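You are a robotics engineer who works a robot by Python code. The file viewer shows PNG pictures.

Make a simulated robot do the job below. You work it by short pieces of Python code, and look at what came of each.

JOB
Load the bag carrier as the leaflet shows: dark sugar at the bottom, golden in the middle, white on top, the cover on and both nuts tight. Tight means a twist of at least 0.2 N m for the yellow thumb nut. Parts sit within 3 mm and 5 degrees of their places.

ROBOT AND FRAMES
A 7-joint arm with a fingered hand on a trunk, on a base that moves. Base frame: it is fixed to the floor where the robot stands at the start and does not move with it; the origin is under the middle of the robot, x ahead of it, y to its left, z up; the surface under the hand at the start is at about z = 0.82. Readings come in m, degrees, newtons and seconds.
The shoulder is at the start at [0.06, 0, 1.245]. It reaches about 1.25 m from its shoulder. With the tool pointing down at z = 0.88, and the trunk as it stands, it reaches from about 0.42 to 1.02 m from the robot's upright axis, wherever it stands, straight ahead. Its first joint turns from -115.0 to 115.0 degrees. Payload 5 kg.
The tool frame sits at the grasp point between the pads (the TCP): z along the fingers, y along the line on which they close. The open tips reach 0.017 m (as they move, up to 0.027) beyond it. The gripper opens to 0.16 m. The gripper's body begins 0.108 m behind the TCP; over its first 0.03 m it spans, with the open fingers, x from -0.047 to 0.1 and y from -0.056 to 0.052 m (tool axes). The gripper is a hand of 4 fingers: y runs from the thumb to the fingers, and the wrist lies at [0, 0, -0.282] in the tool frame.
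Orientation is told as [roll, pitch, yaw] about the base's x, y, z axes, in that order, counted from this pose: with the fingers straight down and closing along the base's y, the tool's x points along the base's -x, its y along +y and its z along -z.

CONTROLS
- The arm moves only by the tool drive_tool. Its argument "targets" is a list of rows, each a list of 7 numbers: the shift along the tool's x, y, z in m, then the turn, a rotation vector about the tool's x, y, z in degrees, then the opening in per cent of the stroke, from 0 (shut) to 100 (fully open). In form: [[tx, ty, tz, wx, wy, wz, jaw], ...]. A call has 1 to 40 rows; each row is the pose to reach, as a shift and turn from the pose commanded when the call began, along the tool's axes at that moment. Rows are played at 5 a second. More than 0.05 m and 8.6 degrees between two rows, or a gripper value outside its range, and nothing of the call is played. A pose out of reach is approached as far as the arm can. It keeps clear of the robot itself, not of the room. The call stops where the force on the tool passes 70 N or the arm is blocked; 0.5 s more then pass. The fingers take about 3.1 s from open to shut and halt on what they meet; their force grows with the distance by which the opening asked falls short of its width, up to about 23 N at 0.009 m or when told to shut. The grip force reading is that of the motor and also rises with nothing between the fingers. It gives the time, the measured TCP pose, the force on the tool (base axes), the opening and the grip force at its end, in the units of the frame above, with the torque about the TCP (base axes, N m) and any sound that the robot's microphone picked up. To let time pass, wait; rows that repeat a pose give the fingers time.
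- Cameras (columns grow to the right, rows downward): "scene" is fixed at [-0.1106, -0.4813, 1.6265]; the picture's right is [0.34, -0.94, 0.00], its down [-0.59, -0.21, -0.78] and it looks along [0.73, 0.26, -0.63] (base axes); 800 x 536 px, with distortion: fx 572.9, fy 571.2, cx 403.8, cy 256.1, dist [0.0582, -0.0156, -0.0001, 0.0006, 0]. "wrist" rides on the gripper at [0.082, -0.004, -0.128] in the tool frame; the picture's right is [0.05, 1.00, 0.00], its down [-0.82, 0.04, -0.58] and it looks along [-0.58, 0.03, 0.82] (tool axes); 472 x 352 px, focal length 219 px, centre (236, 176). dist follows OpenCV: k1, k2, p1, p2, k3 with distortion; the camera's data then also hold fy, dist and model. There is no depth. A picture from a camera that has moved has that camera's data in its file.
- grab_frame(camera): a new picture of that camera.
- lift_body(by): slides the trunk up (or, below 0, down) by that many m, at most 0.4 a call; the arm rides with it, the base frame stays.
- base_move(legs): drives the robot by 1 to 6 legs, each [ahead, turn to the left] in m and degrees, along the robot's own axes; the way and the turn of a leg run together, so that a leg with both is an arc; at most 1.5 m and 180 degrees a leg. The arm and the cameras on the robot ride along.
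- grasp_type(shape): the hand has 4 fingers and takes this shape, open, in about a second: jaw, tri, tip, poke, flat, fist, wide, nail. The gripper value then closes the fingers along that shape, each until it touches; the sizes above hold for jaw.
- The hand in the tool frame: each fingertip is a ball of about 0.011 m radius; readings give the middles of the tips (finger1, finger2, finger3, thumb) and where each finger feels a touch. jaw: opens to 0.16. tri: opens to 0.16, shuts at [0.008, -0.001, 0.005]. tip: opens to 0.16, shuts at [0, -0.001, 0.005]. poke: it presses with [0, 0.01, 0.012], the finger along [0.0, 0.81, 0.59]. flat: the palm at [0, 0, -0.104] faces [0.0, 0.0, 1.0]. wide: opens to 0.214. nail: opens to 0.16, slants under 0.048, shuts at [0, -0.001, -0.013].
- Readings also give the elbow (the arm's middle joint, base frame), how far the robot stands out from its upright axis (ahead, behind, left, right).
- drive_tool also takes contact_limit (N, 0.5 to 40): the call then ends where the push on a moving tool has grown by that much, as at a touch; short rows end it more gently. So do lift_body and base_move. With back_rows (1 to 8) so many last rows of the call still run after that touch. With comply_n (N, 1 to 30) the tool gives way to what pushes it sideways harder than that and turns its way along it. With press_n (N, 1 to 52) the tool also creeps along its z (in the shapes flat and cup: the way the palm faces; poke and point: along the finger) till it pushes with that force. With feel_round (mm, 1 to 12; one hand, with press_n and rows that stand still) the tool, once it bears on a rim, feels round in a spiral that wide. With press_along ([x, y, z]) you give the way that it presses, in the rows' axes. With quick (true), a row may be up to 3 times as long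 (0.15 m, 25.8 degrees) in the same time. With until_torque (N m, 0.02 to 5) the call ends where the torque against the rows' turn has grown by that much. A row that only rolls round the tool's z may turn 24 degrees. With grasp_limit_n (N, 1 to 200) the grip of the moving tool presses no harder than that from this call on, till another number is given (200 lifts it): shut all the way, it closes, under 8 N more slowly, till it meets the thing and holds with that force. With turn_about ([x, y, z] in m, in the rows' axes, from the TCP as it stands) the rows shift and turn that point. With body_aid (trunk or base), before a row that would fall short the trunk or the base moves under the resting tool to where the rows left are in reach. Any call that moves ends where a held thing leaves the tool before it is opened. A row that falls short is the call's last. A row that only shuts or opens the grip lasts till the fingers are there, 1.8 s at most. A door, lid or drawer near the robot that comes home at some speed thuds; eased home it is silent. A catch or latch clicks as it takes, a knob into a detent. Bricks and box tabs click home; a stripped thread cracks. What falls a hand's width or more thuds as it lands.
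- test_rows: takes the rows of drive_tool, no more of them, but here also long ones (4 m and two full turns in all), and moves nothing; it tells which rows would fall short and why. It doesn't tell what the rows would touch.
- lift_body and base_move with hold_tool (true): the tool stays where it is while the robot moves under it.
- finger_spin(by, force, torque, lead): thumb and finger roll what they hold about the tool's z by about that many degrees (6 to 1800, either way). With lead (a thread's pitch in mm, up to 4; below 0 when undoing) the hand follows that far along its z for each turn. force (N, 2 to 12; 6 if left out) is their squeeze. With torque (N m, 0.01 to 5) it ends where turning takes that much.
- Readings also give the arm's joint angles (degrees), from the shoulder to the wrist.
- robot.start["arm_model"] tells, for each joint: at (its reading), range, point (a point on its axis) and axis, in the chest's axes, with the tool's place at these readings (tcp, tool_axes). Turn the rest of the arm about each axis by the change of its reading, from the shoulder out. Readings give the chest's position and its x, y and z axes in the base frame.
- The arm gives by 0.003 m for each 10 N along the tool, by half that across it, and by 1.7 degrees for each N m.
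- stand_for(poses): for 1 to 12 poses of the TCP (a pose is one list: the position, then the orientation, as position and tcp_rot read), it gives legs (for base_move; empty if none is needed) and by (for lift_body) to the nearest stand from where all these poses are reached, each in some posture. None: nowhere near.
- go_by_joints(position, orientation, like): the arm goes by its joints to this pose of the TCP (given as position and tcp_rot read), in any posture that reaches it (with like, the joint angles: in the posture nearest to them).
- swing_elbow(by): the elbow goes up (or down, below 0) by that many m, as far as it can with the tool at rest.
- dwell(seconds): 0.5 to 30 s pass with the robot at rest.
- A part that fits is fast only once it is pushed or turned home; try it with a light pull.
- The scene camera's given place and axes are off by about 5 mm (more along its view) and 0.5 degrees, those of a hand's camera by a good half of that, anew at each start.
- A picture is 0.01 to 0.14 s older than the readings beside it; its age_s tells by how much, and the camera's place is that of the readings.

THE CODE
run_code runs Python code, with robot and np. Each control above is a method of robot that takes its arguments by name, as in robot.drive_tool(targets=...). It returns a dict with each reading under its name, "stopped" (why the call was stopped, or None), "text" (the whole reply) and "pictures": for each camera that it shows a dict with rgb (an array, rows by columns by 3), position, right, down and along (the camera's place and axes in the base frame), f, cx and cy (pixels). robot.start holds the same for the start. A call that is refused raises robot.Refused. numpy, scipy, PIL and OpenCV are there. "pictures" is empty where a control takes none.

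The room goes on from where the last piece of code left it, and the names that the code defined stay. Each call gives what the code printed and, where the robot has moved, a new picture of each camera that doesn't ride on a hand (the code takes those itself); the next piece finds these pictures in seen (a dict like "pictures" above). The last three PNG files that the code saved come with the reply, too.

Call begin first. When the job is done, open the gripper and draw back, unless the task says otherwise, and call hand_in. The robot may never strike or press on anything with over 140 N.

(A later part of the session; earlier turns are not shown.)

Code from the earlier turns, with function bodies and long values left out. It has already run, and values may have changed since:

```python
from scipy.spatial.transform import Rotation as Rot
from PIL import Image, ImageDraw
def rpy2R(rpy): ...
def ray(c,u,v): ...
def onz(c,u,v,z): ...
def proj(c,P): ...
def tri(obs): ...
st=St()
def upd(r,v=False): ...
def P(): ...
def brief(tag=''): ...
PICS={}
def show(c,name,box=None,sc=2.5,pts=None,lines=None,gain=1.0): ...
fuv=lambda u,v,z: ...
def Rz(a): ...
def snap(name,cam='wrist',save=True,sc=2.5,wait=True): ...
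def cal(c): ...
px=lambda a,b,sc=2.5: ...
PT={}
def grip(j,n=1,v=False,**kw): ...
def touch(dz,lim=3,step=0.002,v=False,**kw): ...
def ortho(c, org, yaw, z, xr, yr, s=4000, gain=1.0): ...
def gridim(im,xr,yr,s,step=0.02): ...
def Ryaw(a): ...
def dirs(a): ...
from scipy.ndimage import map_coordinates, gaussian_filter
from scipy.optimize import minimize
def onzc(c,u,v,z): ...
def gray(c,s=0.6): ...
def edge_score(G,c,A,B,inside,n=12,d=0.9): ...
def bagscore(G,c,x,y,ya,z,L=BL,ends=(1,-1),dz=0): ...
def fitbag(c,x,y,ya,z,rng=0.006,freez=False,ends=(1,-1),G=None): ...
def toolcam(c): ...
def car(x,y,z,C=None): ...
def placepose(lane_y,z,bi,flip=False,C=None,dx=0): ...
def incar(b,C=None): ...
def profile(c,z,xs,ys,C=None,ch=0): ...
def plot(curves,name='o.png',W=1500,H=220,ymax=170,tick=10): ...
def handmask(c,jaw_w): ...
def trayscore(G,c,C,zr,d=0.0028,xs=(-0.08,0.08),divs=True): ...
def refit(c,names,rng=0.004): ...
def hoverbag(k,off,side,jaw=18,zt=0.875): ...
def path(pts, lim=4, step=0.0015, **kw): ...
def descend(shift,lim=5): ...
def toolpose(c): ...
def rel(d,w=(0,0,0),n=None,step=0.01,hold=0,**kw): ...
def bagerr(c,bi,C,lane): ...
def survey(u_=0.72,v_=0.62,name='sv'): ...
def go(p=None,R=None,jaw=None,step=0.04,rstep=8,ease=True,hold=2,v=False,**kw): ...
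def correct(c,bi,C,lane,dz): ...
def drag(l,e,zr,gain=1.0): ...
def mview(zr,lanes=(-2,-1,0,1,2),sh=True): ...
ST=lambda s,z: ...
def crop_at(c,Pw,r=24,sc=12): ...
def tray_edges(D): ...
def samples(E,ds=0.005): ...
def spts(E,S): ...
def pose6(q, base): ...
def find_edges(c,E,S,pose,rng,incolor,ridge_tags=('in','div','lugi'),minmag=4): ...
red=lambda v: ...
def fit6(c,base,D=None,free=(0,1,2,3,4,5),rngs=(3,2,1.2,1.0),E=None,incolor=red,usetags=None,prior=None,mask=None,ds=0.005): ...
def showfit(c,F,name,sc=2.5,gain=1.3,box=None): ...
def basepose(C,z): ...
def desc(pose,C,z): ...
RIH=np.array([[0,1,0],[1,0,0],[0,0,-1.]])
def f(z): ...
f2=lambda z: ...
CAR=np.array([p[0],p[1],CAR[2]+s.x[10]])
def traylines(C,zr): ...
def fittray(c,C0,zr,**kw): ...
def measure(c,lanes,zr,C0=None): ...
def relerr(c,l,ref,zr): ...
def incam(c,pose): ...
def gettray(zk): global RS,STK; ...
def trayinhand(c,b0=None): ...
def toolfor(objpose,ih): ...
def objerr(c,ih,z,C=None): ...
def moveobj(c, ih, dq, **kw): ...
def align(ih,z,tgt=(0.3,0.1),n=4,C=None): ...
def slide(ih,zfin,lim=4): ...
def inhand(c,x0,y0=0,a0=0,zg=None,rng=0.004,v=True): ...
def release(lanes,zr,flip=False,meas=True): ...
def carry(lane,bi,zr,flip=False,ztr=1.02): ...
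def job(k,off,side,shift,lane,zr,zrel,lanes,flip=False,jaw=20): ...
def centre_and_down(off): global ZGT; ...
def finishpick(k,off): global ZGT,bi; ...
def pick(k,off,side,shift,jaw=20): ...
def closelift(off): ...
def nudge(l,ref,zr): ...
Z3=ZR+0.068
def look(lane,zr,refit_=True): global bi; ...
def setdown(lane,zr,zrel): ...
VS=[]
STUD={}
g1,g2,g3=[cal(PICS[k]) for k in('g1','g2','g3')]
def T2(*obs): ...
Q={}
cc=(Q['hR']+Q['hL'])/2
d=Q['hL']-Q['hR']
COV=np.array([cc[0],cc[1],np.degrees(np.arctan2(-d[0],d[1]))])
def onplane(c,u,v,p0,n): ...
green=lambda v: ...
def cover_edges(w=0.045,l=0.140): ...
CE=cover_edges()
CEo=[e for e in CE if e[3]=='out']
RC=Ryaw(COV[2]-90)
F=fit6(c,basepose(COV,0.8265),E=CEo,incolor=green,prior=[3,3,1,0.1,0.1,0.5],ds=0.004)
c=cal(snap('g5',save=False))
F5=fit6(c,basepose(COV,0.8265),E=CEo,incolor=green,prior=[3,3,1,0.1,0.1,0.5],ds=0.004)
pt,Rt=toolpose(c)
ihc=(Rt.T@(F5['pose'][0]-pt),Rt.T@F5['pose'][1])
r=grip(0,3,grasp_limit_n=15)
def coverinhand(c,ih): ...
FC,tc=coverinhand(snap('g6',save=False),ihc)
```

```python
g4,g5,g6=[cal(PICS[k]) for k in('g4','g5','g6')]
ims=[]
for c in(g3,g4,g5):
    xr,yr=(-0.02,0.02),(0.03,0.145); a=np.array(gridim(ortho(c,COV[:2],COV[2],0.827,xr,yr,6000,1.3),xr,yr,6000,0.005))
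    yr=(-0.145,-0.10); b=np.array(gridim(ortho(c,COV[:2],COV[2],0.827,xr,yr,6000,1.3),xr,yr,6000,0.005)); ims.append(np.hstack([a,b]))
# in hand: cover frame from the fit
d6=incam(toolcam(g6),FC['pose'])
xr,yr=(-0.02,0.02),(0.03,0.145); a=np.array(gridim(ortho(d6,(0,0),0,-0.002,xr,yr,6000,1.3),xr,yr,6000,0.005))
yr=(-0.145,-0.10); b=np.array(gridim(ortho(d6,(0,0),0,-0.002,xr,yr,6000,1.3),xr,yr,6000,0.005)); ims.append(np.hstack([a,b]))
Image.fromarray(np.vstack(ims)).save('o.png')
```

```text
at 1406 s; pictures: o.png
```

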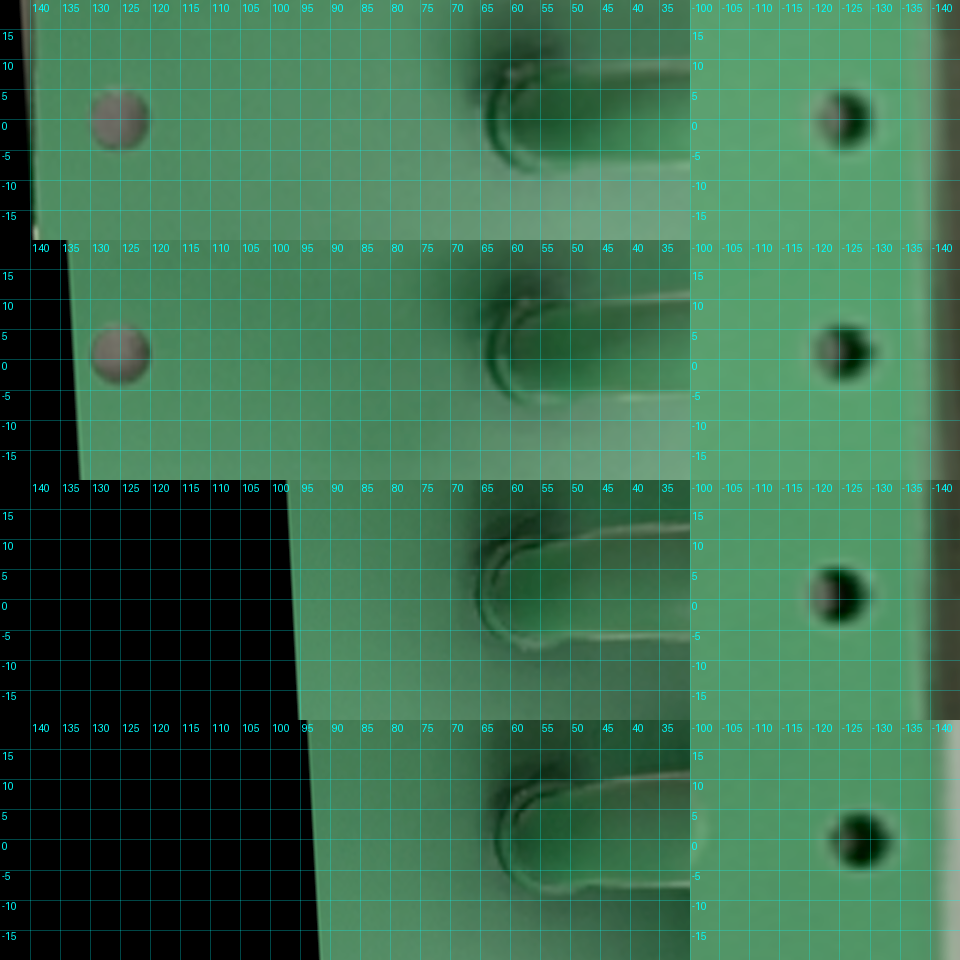

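```python
def ihcover(c,ih):
    F,tc=coverinhand(c,ih); return F['pose'],pose6([0,-1.05,0,0,0,0],F['pose'])
raw=FC['pose']; ih=pose6([0,-1.05,0,0,0,0],raw)
p,R=toolfor(basepose(COV,1.0),ih); go(p,R,step=0.025)
p,R=toolfor(basepose(CAR,1.0),ih); go(p,R,step=0.025)
p,R=toolfor(basepose(CAR,0.965),ih); go(p,R,step=0.01)
def studframe(c):
    F=fit6(c,basepose(CAR,Z3),rngs=(3,2,1.5,1.0),prior=[2,2,0.7,0.1,0.1,0.3]); p,R=pose6([0.75,-0.3,0,0,0,0],F['pose'])
    return np.array([p[0],p[1],np.degrees(np.arctan2(R[1,0],R[0,0]))]),F
CS=np.r_[car(0.0004,0.00055,0)[:2],CAR[2]-0.04]
for i in range(3):
    c=cal(snap('t1',save=False)); raw,ih=ihcover(c,raw); C,F=studframe(c)
    e1=objerr(c,ih,0.962,C); e2=objerr(c,ih,0.962,CS); print('by picture',e1,'by readings',e2,F['n'])
    moveobj(c,ih,-(0.6*e1+0.4*e2)*(1 if i==0 else 0.6),n=2,hold=1)
c=cal(snap('t1',save=False)); C,F=studframe(c); print(objerr(c,ih,0.962,C)); showfit(c,F,'w',sc=2,gain=1)
```

```text
cover in hand [ 3.32 -1.67 44.15] [0.63 0.3  0.38] [0.06 0.59 0.19 0.14 0.24 0.04] 0.12 78
by picture [ 1.04  1.85  3.99  0.62 -0.35  0.4 ] by readings [ 0.63  3.03  3.99  0.62 -0.35  0.3 ] 114
cover in hand [ 2.93 -1.93 44.34] [-0.06  0.74  0.13] [0.06 0.53 0.17 0.13 0.23 0.03] 0.12 78
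by picture [-0.37 -0.87 -0.07 -0.79  0.04 -0.33] by readings [-0.22  0.37 -0.07 -0.79  0.04 -0.34] 113
cover in hand [ 2.81 -1.92 44.43] [-0.08  0.73  0.13] [0.06 0.51 0.16 0.12 0.22 0.03] 0.12 81
by picture [-0.32 -0.72  1.   -0.65  0.28 -0.29] by readings [ 0.38 -0.74  1.   -0.65  0.28 -0.29] 119
[-0.11 -0.08 -1.1  -0.21  0.03  0.21]
at 1422 s; pictures: scene, w.png
```

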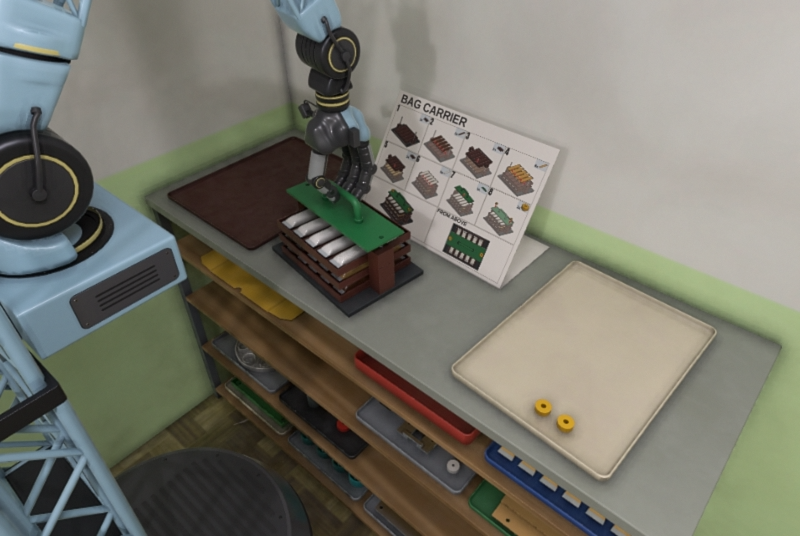

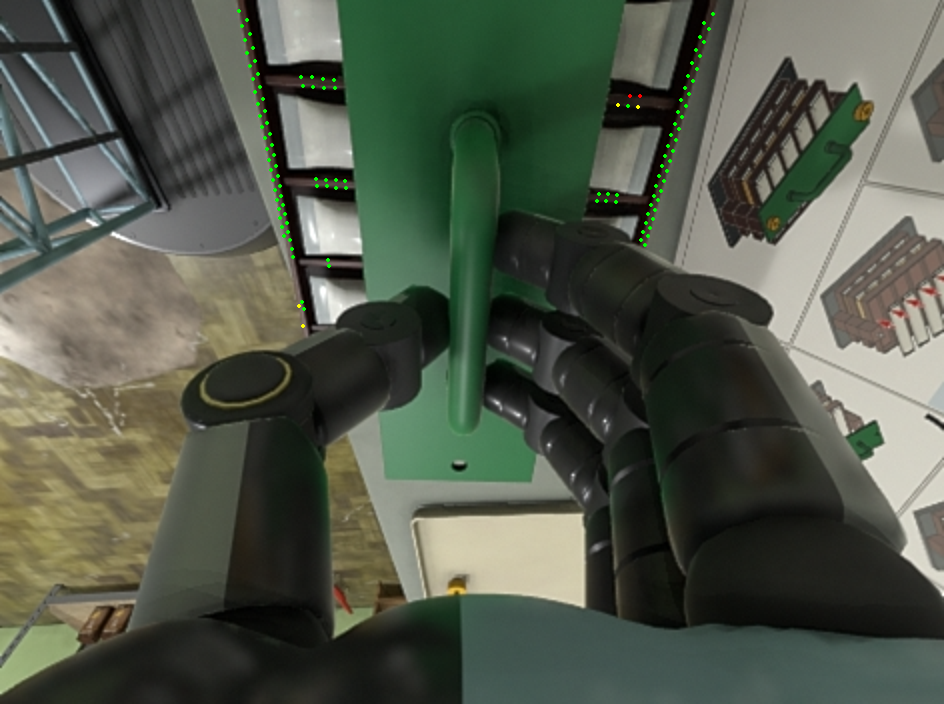

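```python
def flange(cc):
    tc=toolcam(cc); xs=np.arange(0.055,0.075,0.0001); out=[]
    ys=np.linspace(-0.0045,0.0005,11); X,Y=np.meshgrid(xs,ys); q=proj(tc,np.c_[X.ravel(),Y.ravel(),np.full(X.size,0.0445)])
    v=map_coordinates(cc['rgb'][...,1].astype(float),[q[:,1],q[:,0]],order=3).reshape(X.shape).mean(0); return xs*1000,v
cv=[(k,*flange(PICS[k])) for k in('g6','t1')]
plot([(t,x,(y-y.min())*4) for t,x,y in cv],W=900,H=160,tick=1)
for t,x,y in cv: print(t,x[np.argmax(np.gradient(y)*(x>61))])
```

```text
g6 64.50000000000028
t1 62.1000000000002
at 1422 s; pictures: o.png
```

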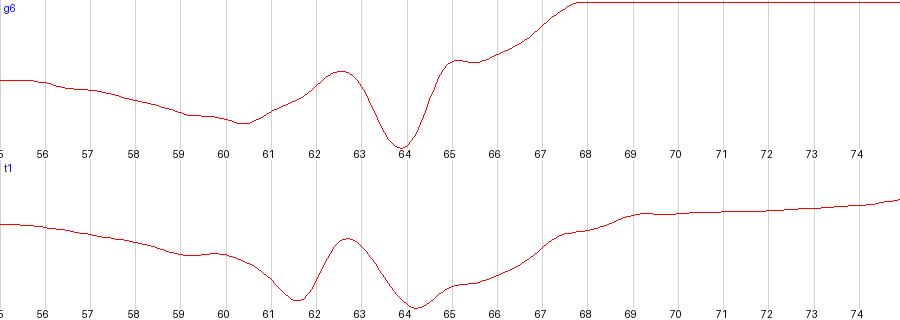

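```python
ih=(np.array([0.0005,ih[0][1],ih[0][2]]),ih[1])
e=objerr(c,ih,0.961,C); print(e); e[3:]*=0.6; moveobj(c,ih,-e,n=2,hold=1)
c=cal(snap('t1',save=False)); C,F=studframe(c); print(objerr(c,ih,0.961,C))
r=rel([0,0,0.015],step=0.0008,contact_limit=2.5); brief()
c=cal(snap('t2',save=False)); print(st.r['mean force'],st.r['wrist_torque']); coverinhand(c,raw); C,F=studframe(c); print(objerr(c,ih,0.939,C))
show(c,'w',sc=2); show(snap('s',cam='scene',save=False,wait=False),'s1',box=(260,140,440,320),sc=4.5)
```

```text
[-0.11 -1.34 -0.1  -0.21  0.03  0.21]
[-0.68 -0.72  0.69 -0.07  0.07  0.18]
 t 1427.2 p [0.7583, -0.0465, 0.9913] rot [0.6, -0.1, -119.4] F [0.9, -0.3, -2.3] T [0.03, 0.01, 0.02] w 0.0073 ff 15.2
[-0.25, -0.03, -1.5] [0.04, 0.0, -0.01]
cover in hand [ 2.93 -1.93 44.23] [-0.08  0.8   0.11] [0.06 0.52 0.18 0.13 0.23 0.03] 0.13 80
[-0.35 -1.16  7.11 -0.16  0.13  0.16]
at 1428 s; pictures: scene, w.png, s1.png
```

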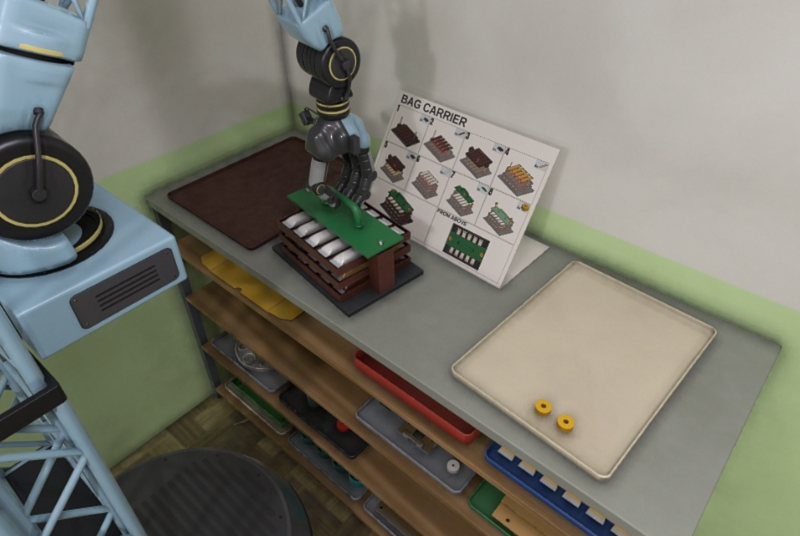

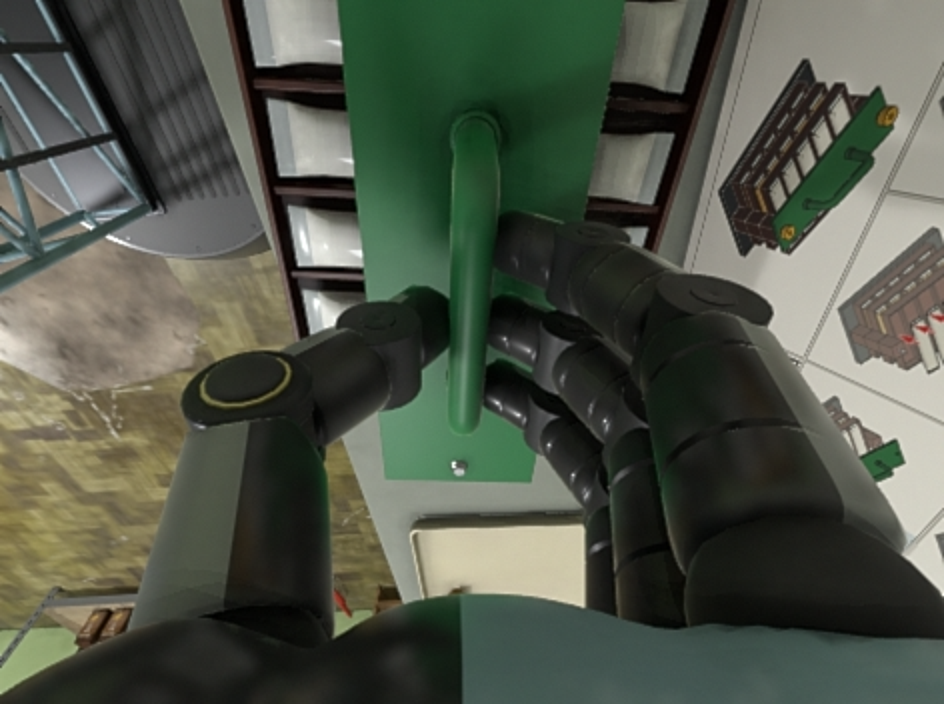

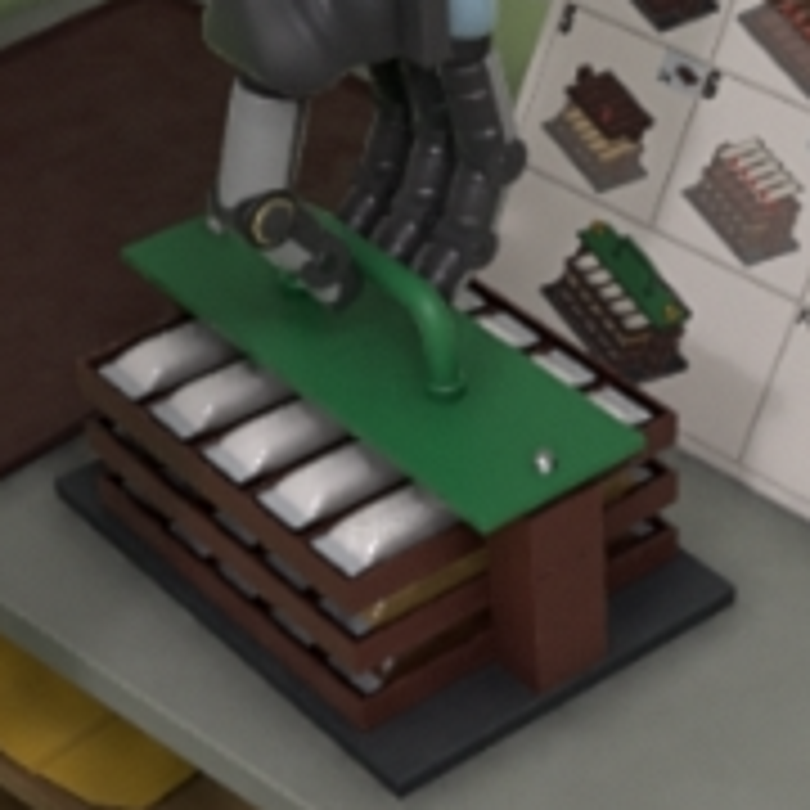

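```python
rel([0.0006,0.0002,0]); r=rel([0,0,0.012],step=0.0008,contact_limit=3); brief()
c=cal(snap('t2',save=False)); print(st.r['mean force'],st.r['wrist_torque']); C,F=studframe(c); print(objerr(c,ih,0.939,C))
rel([0,0,0.0004]); grip(25,3); brief(); go(P()+[0,0,0.05],step=0.015)
go(car(0,0,1.08),Ryaw(CAR[2]-45),jaw=100); upd(robot.grasp_type(shape='tip'))
go(car(0.02,0,1.075),Rz(CAR[2])@rpy2R([0,15,0])); c=cal(snap('m',save=False))
F=fit6(c,basepose(CAR,0.939),E=CEo,incolor=green,prior=[3,3,2,0.2,0.2,0.5],ds=0.004); print('cover',desc(F['pose'],CAR,0.939),F['mad'],F['n'])
L=measure(c,range(-2,3),Z3); show(c,'w',box=(70,0,410,220),sc=3)
```

```text
stop: stopped in row 11: the force on the tool changed by as much as was ask
 t 1431.0 p [0.7593, -0.0442, 0.9845] rot [0.6, -0.1, -119.4] F [0.2, 0.6, -1.7] T [0.02, 0.02, -0.01] w 0.0073 ff 14.5
[-0.16, 0.14, -2.01] [0.01, 0.03, 0.0]
[ 0.16  0.06  1.15 -0.18  0.11  0.2 ]
 t 1434.0 p [0.7598, -0.0461, 0.9847] rot [0.6, -0.1, -119.4] F [-0.5, 0.5, 0.5] T [0.04, 0.01, 0.0] w 0.039 ff 0.0
cover [ 0.02  0.14  0.46 -0.   -3.69  0.09] 0.21827570665355475 181
tray [  0.1   0.7 919.1  -0.1 266. ]
lane -2 dx,dy,yaw [-0.2  0.5  0.6] score 459.5
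lane -1 dx,dy,yaw [ 0.4 -0.9 -0.1] score 439.9
lane 0 dx,dy,yaw [ 0.7 -0.8 -0.8] score 442.0
lane 1 dx,dy,yaw [ 0.1 -1.  -1.3] score 405.0
lane 2 dx,dy,yaw [-1.1 -0.5  0.1] score 417.3
at 1442 s; pictures: scene, w.png
```

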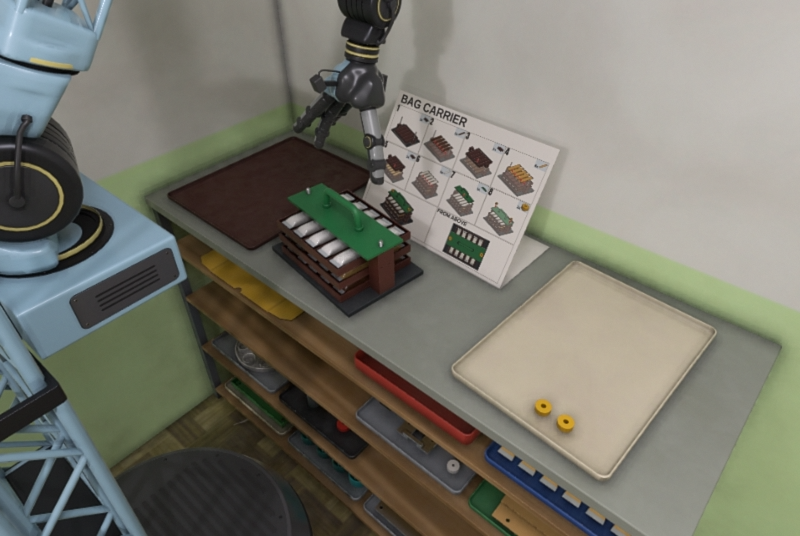

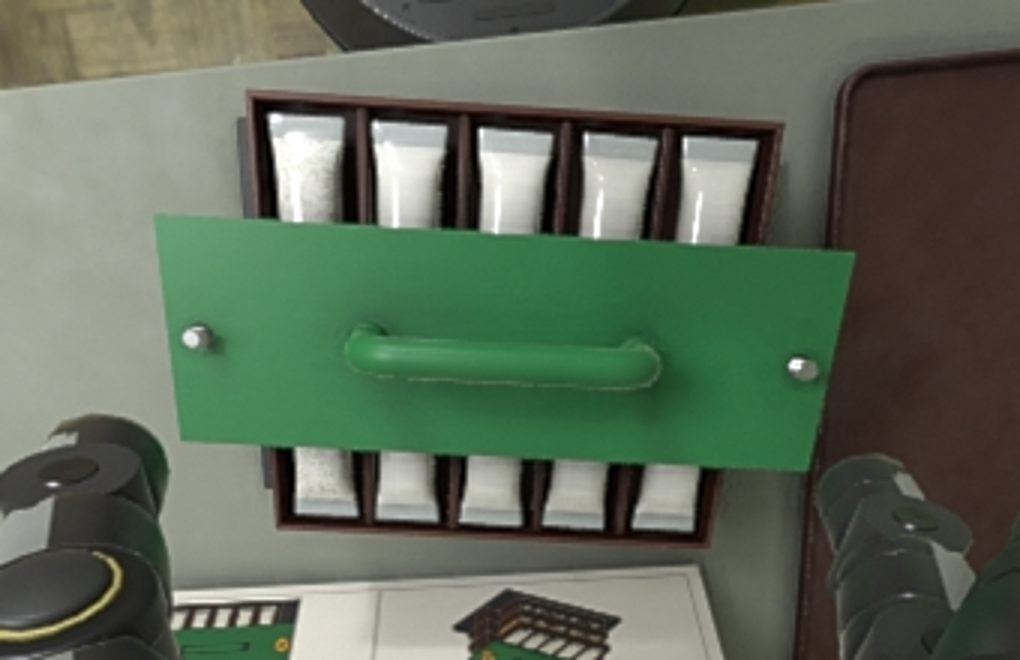

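```python
def nutfit(c,p0,z,freez=False):
    # circle fit of the hole and outer edge of the top face, in the plane z
    im=c['rgb'].astype(float); Y=gaussian_filter(im[...,0]+im[...,1]-1.2*im[...,2],0.6); t=np.linspace(0,2*np.pi,36,endpoint=False); cs=np.c_[np.cos(t),np.sin(t),0*t]
    def ring(p,r): q=proj(c,p+cs*r); return map_coordinates(Y,[q[:,1],q[:,0]],order=1,mode='nearest')
    def f(q):
        p=np.array([q[0]/1000,q[1]/1000,q[2]/1000 if freez else z])
        return -(np.mean(ring(p,0.005)-ring(p,0.0034))+np.mean(np.clip(ring(p,0.0126)-ring(p,0.0142),0,150)))
    best=min(([p0[0]*1000+a,p0[1]*1000+b,z*1000] for a in range(-5,6) for b in range(-5,6)),key=f); q=np.array(best)
    r=minimize(f,q,method='Nelder-Mead',options=dict(initial_simplex=np.vstack([q,q+np.eye(3)*0.6]),xatol=0.02,fatol=0.02))
    return np.array([r.x[0]/1000,r.x[1]/1000,r.x[2]/1000 if freez else z]),-r.fun
def circ(p,r): t=np.linspace(0,2*np.pi,40); return np.c_[p[0]+r*np.cos(t),p[1]+r*np.sin(t),p[2]+0*t]
ZN=0.839
go(car(0,0,1.08),Ryaw(CAR[2]-45),jaw=26); RN=Ryaw(COV[2]-90)
go(fuv(0.68,-0.3,1.05),RN); n=Q['nR'].copy()
go([n[0],n[1],0.90],RN); c=cal(snap('nh',save=False)); print(nutfit(c,n,ZN),nutfit(c,n,ZN,True),st.r['fingertips'])
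go([n[0],n[1],0.865],RN,step=0.015); c=cal(snap('nh2',save=False)); n2,s=nutfit(c,n,ZN); print(n2,s,nutfit(c,n,ZN,True))
show(c,'w',lines=[circ(n2,0.0135),circ(n2,0.0042)],box=(130,50,350,220),sc=4)
```

```text
(array([ 0.4903, -0.5443,  0.839 ]), np.float64(196.78345832087342)) (array([ 0.4904, -0.5441,  0.8396]), np.float64(196.40778784481432)) [[0.0298, 0.1204, -0.0105], [-0.0005, 0.0319, 0.0061], [-0.0297, 0.1252, -0.0148], [0.0003, -0.034, 0.0043]]
[ 0.4896 -0.5448  0.839 ] 160.47101554483484 (array([ 0.4892, -0.5458,  0.8369]), np.float64(161.08655186130176))
at 1453 s; pictures: scene, w.png
```

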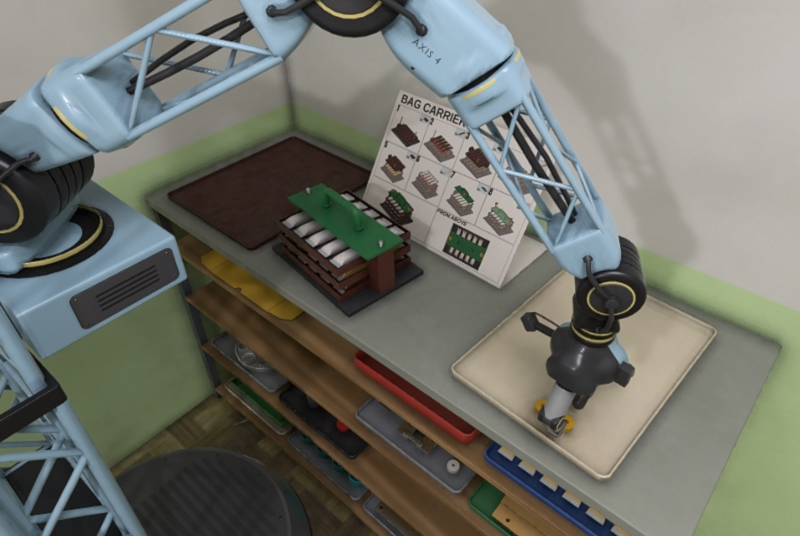

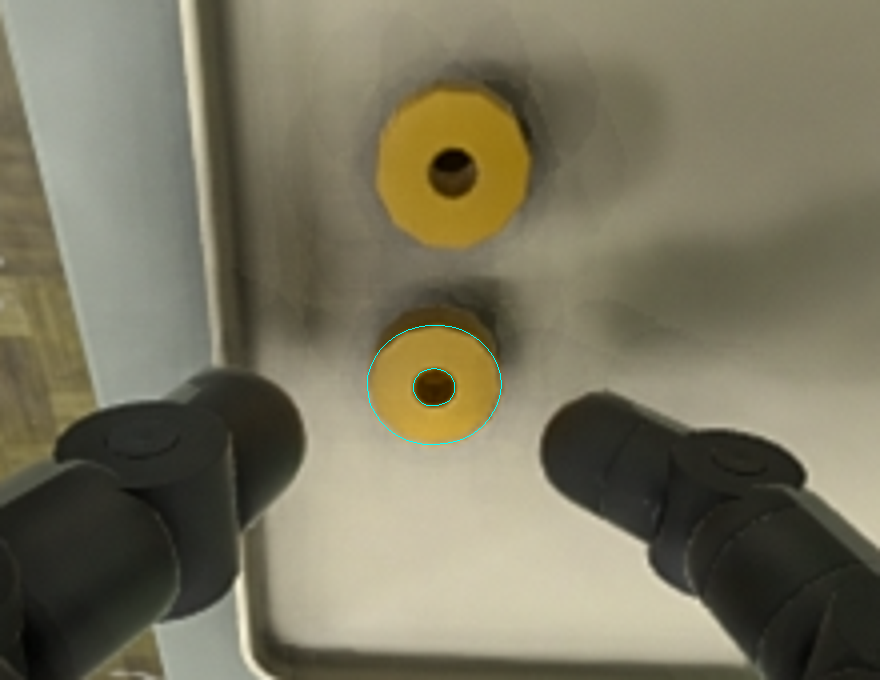

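```python
pt,Rt=toolpose(c); nn_=np.array([0.4898,-0.5446,0.85]); rel(Rt.T@(nn_+Rt[:,1]*0.001-pt),step=0.005,hold=1)
r=touch(0.012,3,0.001); brief(); print(r.get('touch')); rel([0,0,-0.0007])
c=cal(snap('nh3',save=False)); pt,Rt=toolpose(c); print('tcp',pt)
tc=toolcam(c); print(nutfit(tc,[0,0],pt[2]-ZN),nutfit(tc,[0,0],pt[2]-ZN,True))
n3,s=nutfit(c,nn_,ZN); print(n3)
print(tri([(cal(PICS[k]),*proj(cal(PICS[k]),nutfit(cal(PICS[k]),nn_,ZN)[0])[0]) for k in('nh','nh2','nh3','g1','g2','g3')]))
show(c,'w',lines=[circ(n3,0.0135),circ(n3,0.0042)],box=(170,100,310,220),sc=6)
```

```text
t 1456.6 p [0.4933, -0.5464, 0.8413] rot [0.1, -0.3, -114.4] F [2.5, -0.4, 0.7] T [0.0, 0.07, -0.01] w 0.0425 ff 0.0
[None, None, None, [0.0016, -0.046, 0.0077]]
tcp [ 0.492  -0.5456  0.8435]
(array([ 0.0003, -0.0041,  0.0045]), np.float64(164.58048007380773)) (array([-0.0007, -0.0041,  0.0062]), np.float64(165.37366345250382))
[ 0.4883 -0.5435  0.839 ]
(array([ 0.4895, -0.5447,  0.8388]), [array([-0.7,  0.5]), array([-0.2, -0.2]), array([2.1, 0.6]), array([ 0.4, -0.1]), array([ 0.3, -0.6]), array([-0.1,  0. ])])
at 1458 s; pictures: scene, w.png
```

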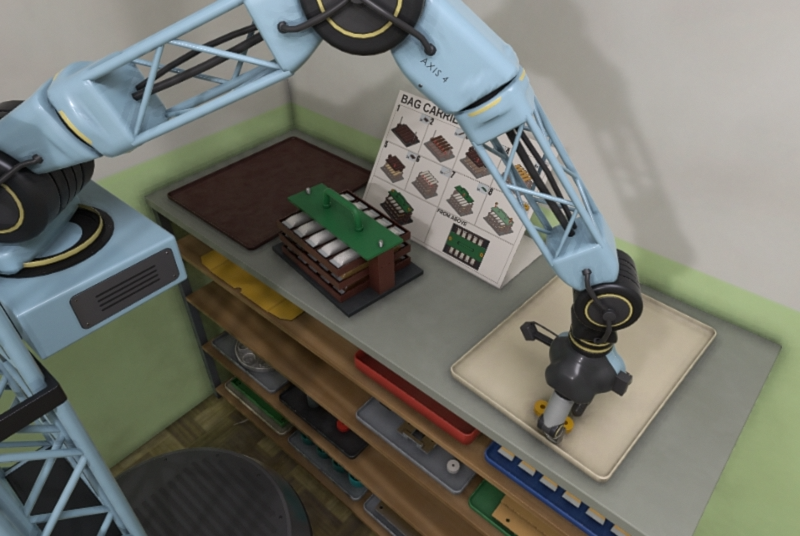

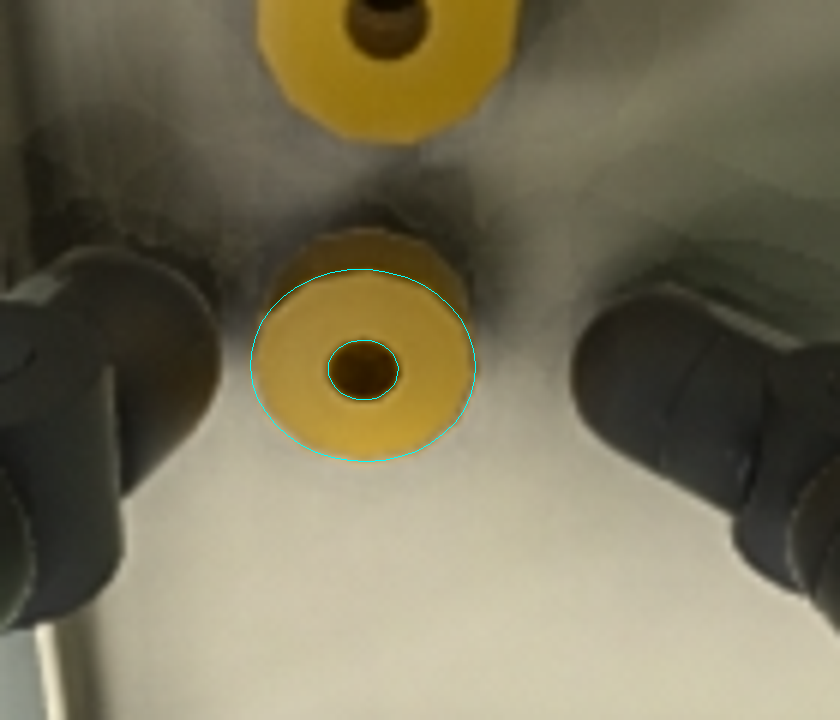

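```python
rel([0,0,-0.002]); grip(20.5,2); rel([0,-0.0015,0],hold=1)
r=touch(0.008,3,0.0008); brief(); print(r.get('touch'))
if r['stopped']: rel([0,0,-0.0006])
c=cal(snap('nh3',save=False)); pt,Rt=toolpose(c); print('tcp',pt,P()); zt=(pt[2]+P()[2])/2-ZN
nt,s=nutfit(toolcam(c),[0,0],zt); print(nt,st.r['fingertips'])
if abs(nt[0])>0.0006: rel([nt[0],0,0],hold=1)
grip(0,2,grasp_limit_n=4); r=grip(0,2,grasp_limit_n=8); brief(); print(r.get('touch'))
go(P()+[0,0,0.03],step=0.008); c=cal(snap('ni',save=False)); print(st.r.get('touch'),st.r['fingertips'],st.r['grip_width'])
tc=toolcam(c); nt,s=nutfit(tc,[0,0],zt); print(nt,nutfit(tc,[0,0],zt,True))
show(tc,'w',lines=[circ(nt,0.0135),circ(nt,0.0042)],box=(170,100,310,220),sc=6)
```

```text
t 1461.8 p [0.491, -0.5444, 0.8433] rot [0.1, -0.3, -114.4] F [0.2, 0.3, 1.1] T [0.02, 0.01, 0.02] w 0.0316 ff 0.1
[None, [0.0029, 0.0257, 0.0186], None, [0.0042, -0.0334, 0.0196]]
tcp [ 0.4906 -0.5449  0.8443] [ 0.4909 -0.545   0.8437]
[-0.0002  0.0001  0.005 ] [[0.0298, 0.1245, -0.0146], [-0.0001, 0.0273, 0.0072], [-0.0301, 0.1235, -0.0146], [0.0001, -0.029, 0.0036]]
 t 1465.2 p [0.4908, -0.545, 0.8437] rot [0.1, -0.3, -114.4] F [0.4, 0.4, -0.9] T [0.01, 0.01, 0.01] w 0.0213 ff 8.4
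[None, [0.0003, 0.0132, 0.0053], None, [0.0012, -0.0142, 0.0041]]
[None, [0.0002, 0.0126, 0.0054], None, [0.0005, -0.014, 0.0045]] [[0.0308, 0.0958, 0.0037], [0.0004, 0.0213, 0.0062], [-0.0303, 0.095, 0.0054], [0.0004, -0.0236, 0.004]] 0.022
[-0.0003 -0.0005  0.005 ] (array([-0.0029, -0.0003,  0.0095]), np.float64(151.49517776680193))
at 1468 s; pictures: scene, w.png
```

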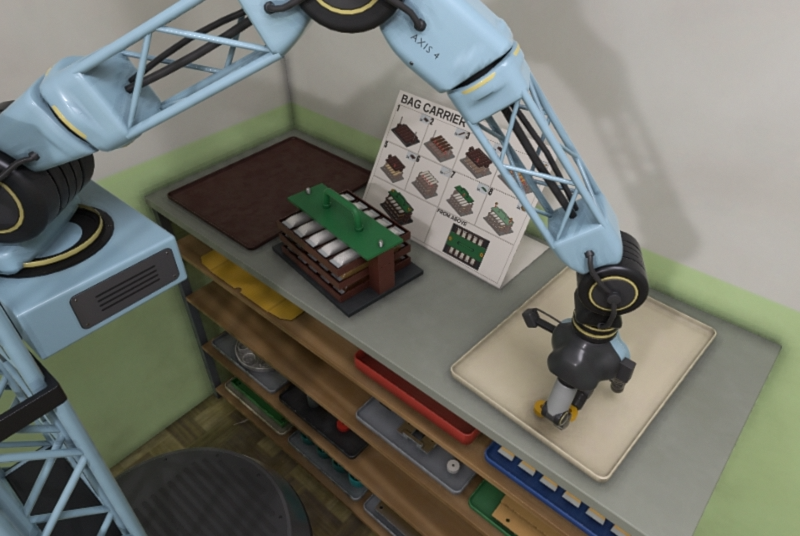

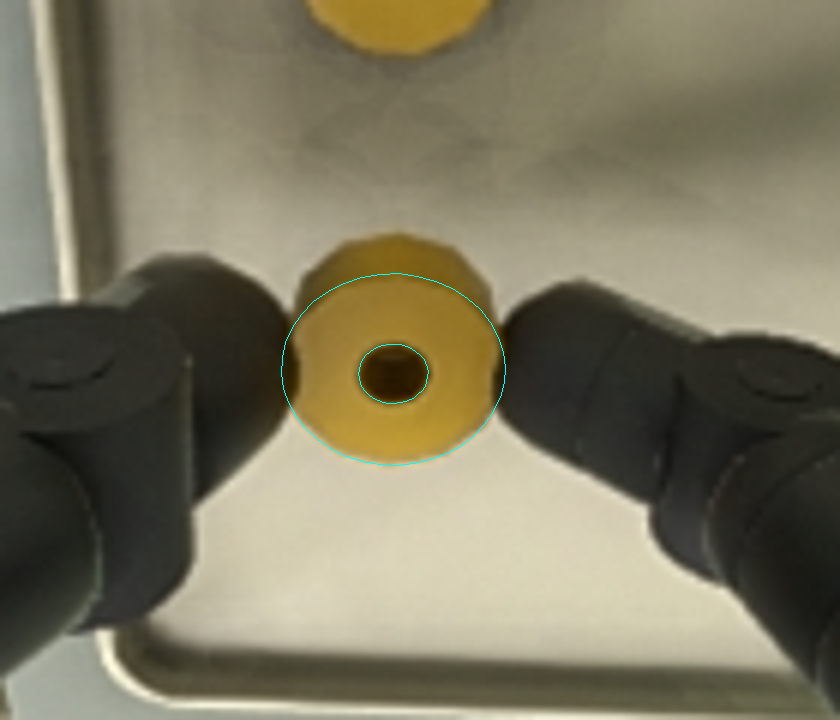

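```python
NT=nt.copy()
def studpos(s_): return car(0,s_*0.124,0.952,CS)
go([P()[0],P()[1],1.03],step=0.025); R1=Ryaw(CAR[2]-50); sp=studpos(-1)
p=sp-R1@np.array([NT[0],NT[1],0.0195]); go(p+[0,0,0.06],R1,step=0.025); go(p+[0,0,0.035],R1,step=0.01)
c=cal(snap('ns',save=False)); nt,s=nutfit(toolcam(c),[0,0],NT[2]); print(nt,st.r.get('touch'),st.r['joint angles'])
C,F=studframe(c); print(incar((np.r_[C[:2],0],C[2],F['n']),CS),desc(F['pose'],CAR,Z3))
sp2=car(0,-0.124,0.952,C)
show(c,'w',lines=[circ(sp2,0.004),circ(sp2-[0,0,0.0125],0.005)],box=(190,95,290,195),sc=9)
show(c,'w0',lines=traylines(C,Z3),sc=1.6)
```

```text
[-0.0002 -0.0005  0.005 ] [None, [0.0005, 0.0135, 0.0059], None, [0.001, -0.014, 0.0042]] [24.6, 25.6, 5.1, 127.7, -4.4, 26.8, -48.1]
[  1.   -0.    0.    0.1 133. ] [ 0.66  0.82  0.79  0.21 -0.02  0.02]
at 1478 s; pictures: scene, w.png, w0.png
```

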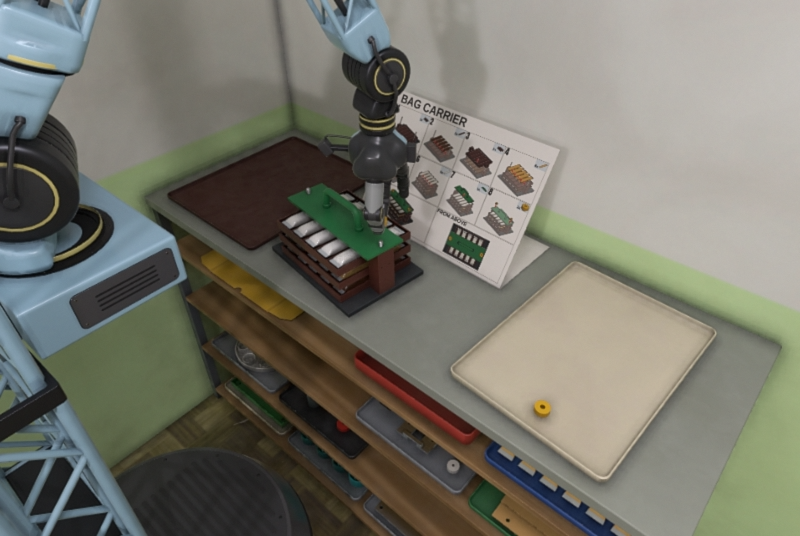

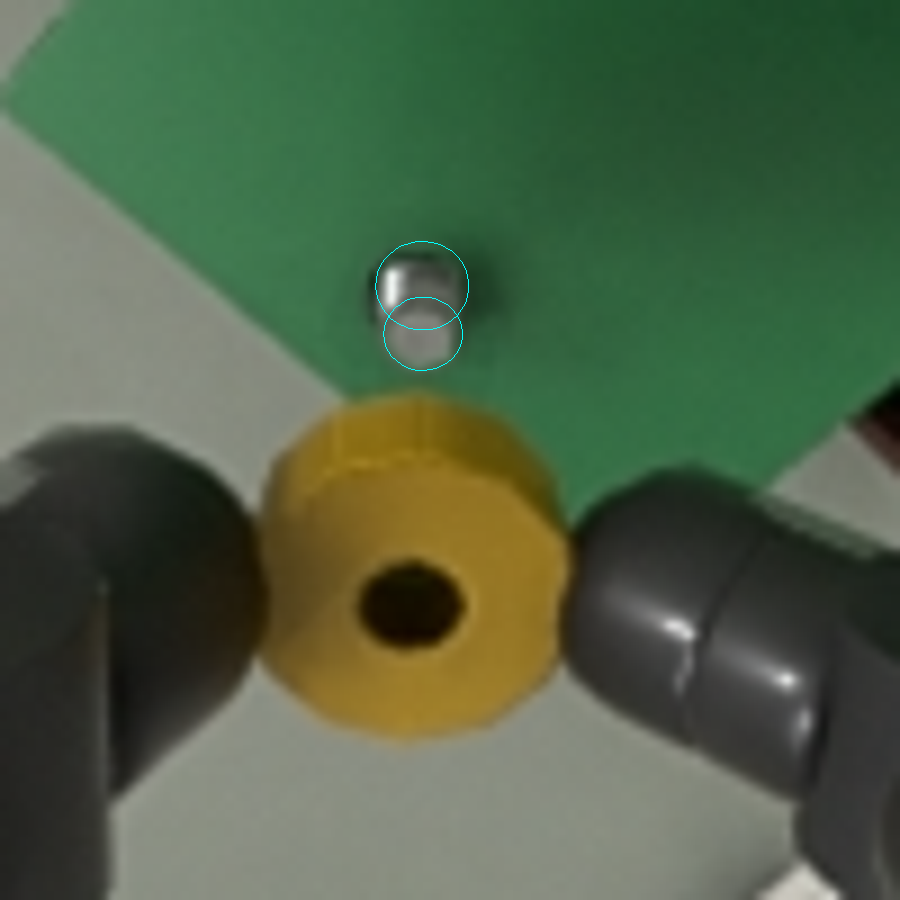

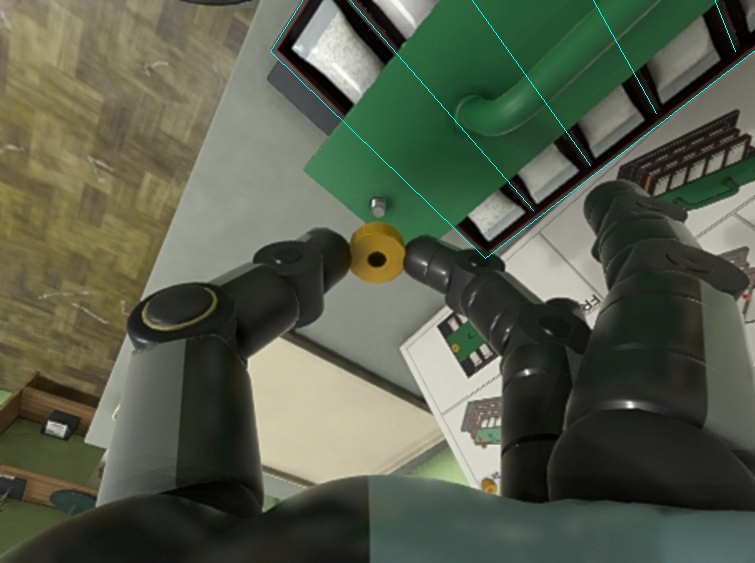

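```python
def nuterr(c,s_):
    F=fit6(c,basepose(CAR,Z3),rngs=(3,2,1.5,1.0),prior=[2,2,0.7,0.1,0.1,0.3]); p,R=F['pose']; tip=p+R@np.array([0.00075,s_*0.124-0.0003,0.033])
    pt,Rt=toolpose(c); nb=pt+Rt@np.array([NT[0],NT[1],0.0195]); return Rt.T@(tip-nb),Rt.T@(studpos(s_)-nb),Rt,F['n']
d,d2,Rt,n=nuterr(c,-1); print(d*1000,d2*1000,n)
rel(d+Rt.T@[0,0,0.004],step=0.006,hold=1)
for i in range(2):
    c=cal(snap('ns2',save=False)); d,d2,Rt,n=nuterr(c,-1); print(d*1000,d2*1000,n)
    dd=0.7*d+0.3*d2
    if np.hypot(*dd[:2])<0.0004: break
    rel([dd[0]*0.8,dd[1]*0.8,0],hold=1)
r=rel([0,0,0.010],step=0.0006,contact_limit=2.2); brief()
c=cal(snap('ns3',save=False)); d,d2,Rt,n=nuterr(c,-1); print(d*1000,d2*1000,st.r['mean force'],st.r.get('touch')); print(nutfit(toolcam(c),[0,0],NT[2]))
show(c,'w',box=(190,95,290,195),sc=7); show(snap('s',cam='scene',save=False,wait=False),'s1',box=(345,205,420,275),sc=10)
```

```text
[ 0.7023  0.971  36.9456] [ 1.5395  0.2118 37.0866] 133
[-0.2742 -0.7149  4.0829] [-0.7747 -1.8625  3.3908] 92
[-1.5396 -0.8019  3.8415] [-0.355  -0.8512  3.4281] 63
stop: stopped in row 9: the force on the tool changed by as much as was aske
 t 1483.5 p [0.697, -0.1515, 0.9719] rot [0.2, 0.0, -79.3] F [-0.8, 1.1, 1.4] T [0.0, 0.01, 0.02] w 0.0219 ff 8.1
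[0.4238 1.4173 0.9489] [ 0.5453  0.7595 -0.3798] [0.27, -0.21, 0.76] [None, [0.0, 0.0133, 0.006], None, [0.0008, -0.0138, 0.0038]]
(array([-0.0003, -0.0007,  0.005 ]), np.float64(171.49704590201077))
at 1484 s; pictures: scene, w.png, s1.png
```

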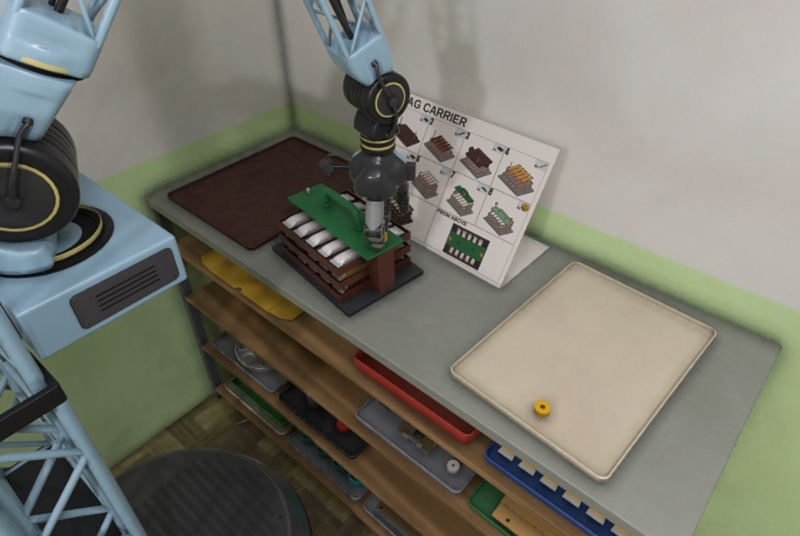

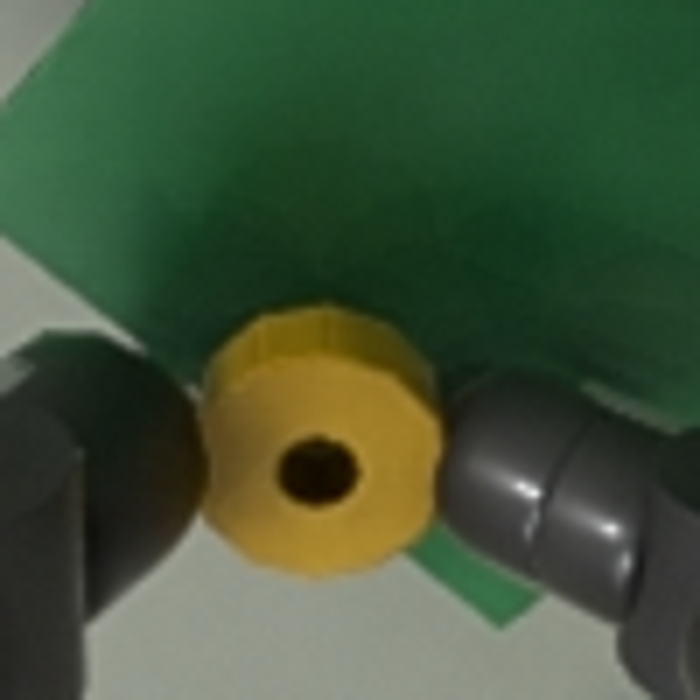

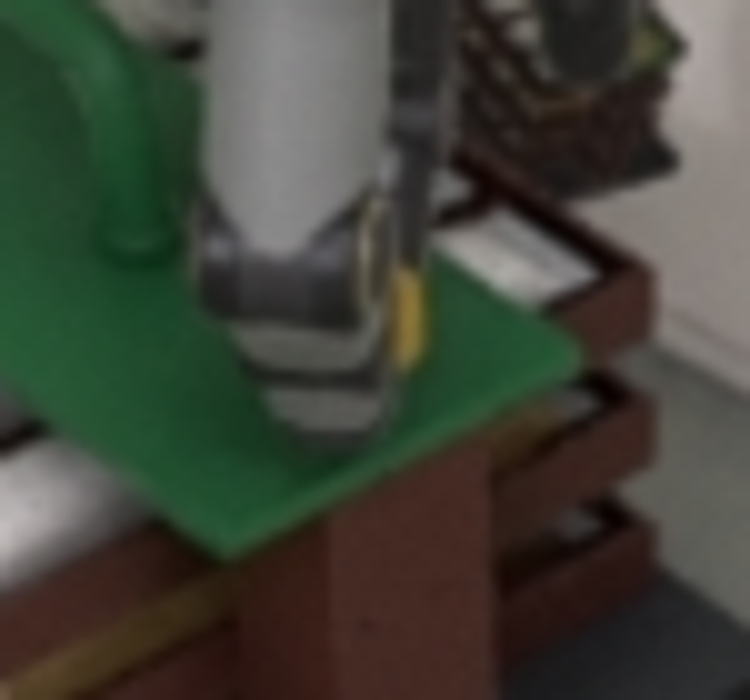

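```python
ZC=0.9395
def covfit(c): return fit6(c,basepose(CAR,ZC),E=CEo,incolor=green,free=(0,1,2,5),rngs=(4,2,1.5,1.0),prior=[3,3,0.6,1,1,0.5],ds=0.002)
def tie(c,uvpix):
    F=covfit(c); d=incam(c,F['pose']); q=onz(d,*uvpix,0.013); print('stud in cover frame',q*1000,desc(F['pose'],CAR,ZC),F['n'],F['mad']); return q
def studintool(c,q):
    F=covfit(c); p,R=F['pose']; pt,Rt=toolpose(c); s=Rt.T@(p+R@q-pt); return s,F
SQ={-1:tie(cal(PICS['ns']),(190+422.5/9-.5,95+338.5/9-.5))}
for k in('ns','ns2','ns3'):
    s,F=studintool(cal(PICS[k]),SQ[-1]); print(k,(s-[NT[0],NT[1],0.0195])*1000,desc(F['pose'],CAR,ZC),F['n'],F['sd'])
showfit(cal(PICS['ns3']),F,'w',sc=2,gain=1)
```

```text
stud in cover frame [   0.127  -124.9098   13.    ] [ 0.88  1.91  2.14  0.    0.   -0.09] 162 0.1303009741847019
ns [ 1.5543  0.9018 34.4538] [ 0.88  1.91  2.14  0.    0.   -0.09] 162 [0.0811 0.0844 0.152  0.0419]
ns2 [0.896 0.584 1.344] [ 0.52  3.33  1.59  0.    0.   -0.02] 144 [0.0821 0.0838 0.1257 0.0427]
ns3 [ 1.365   1.3629 -1.7394] [ 0.17  2.47  0.86  0.    0.   -0.02] 142 [0.0809 0.0839 0.12   0.0429]
at 1484 s; pictures: w.png
```

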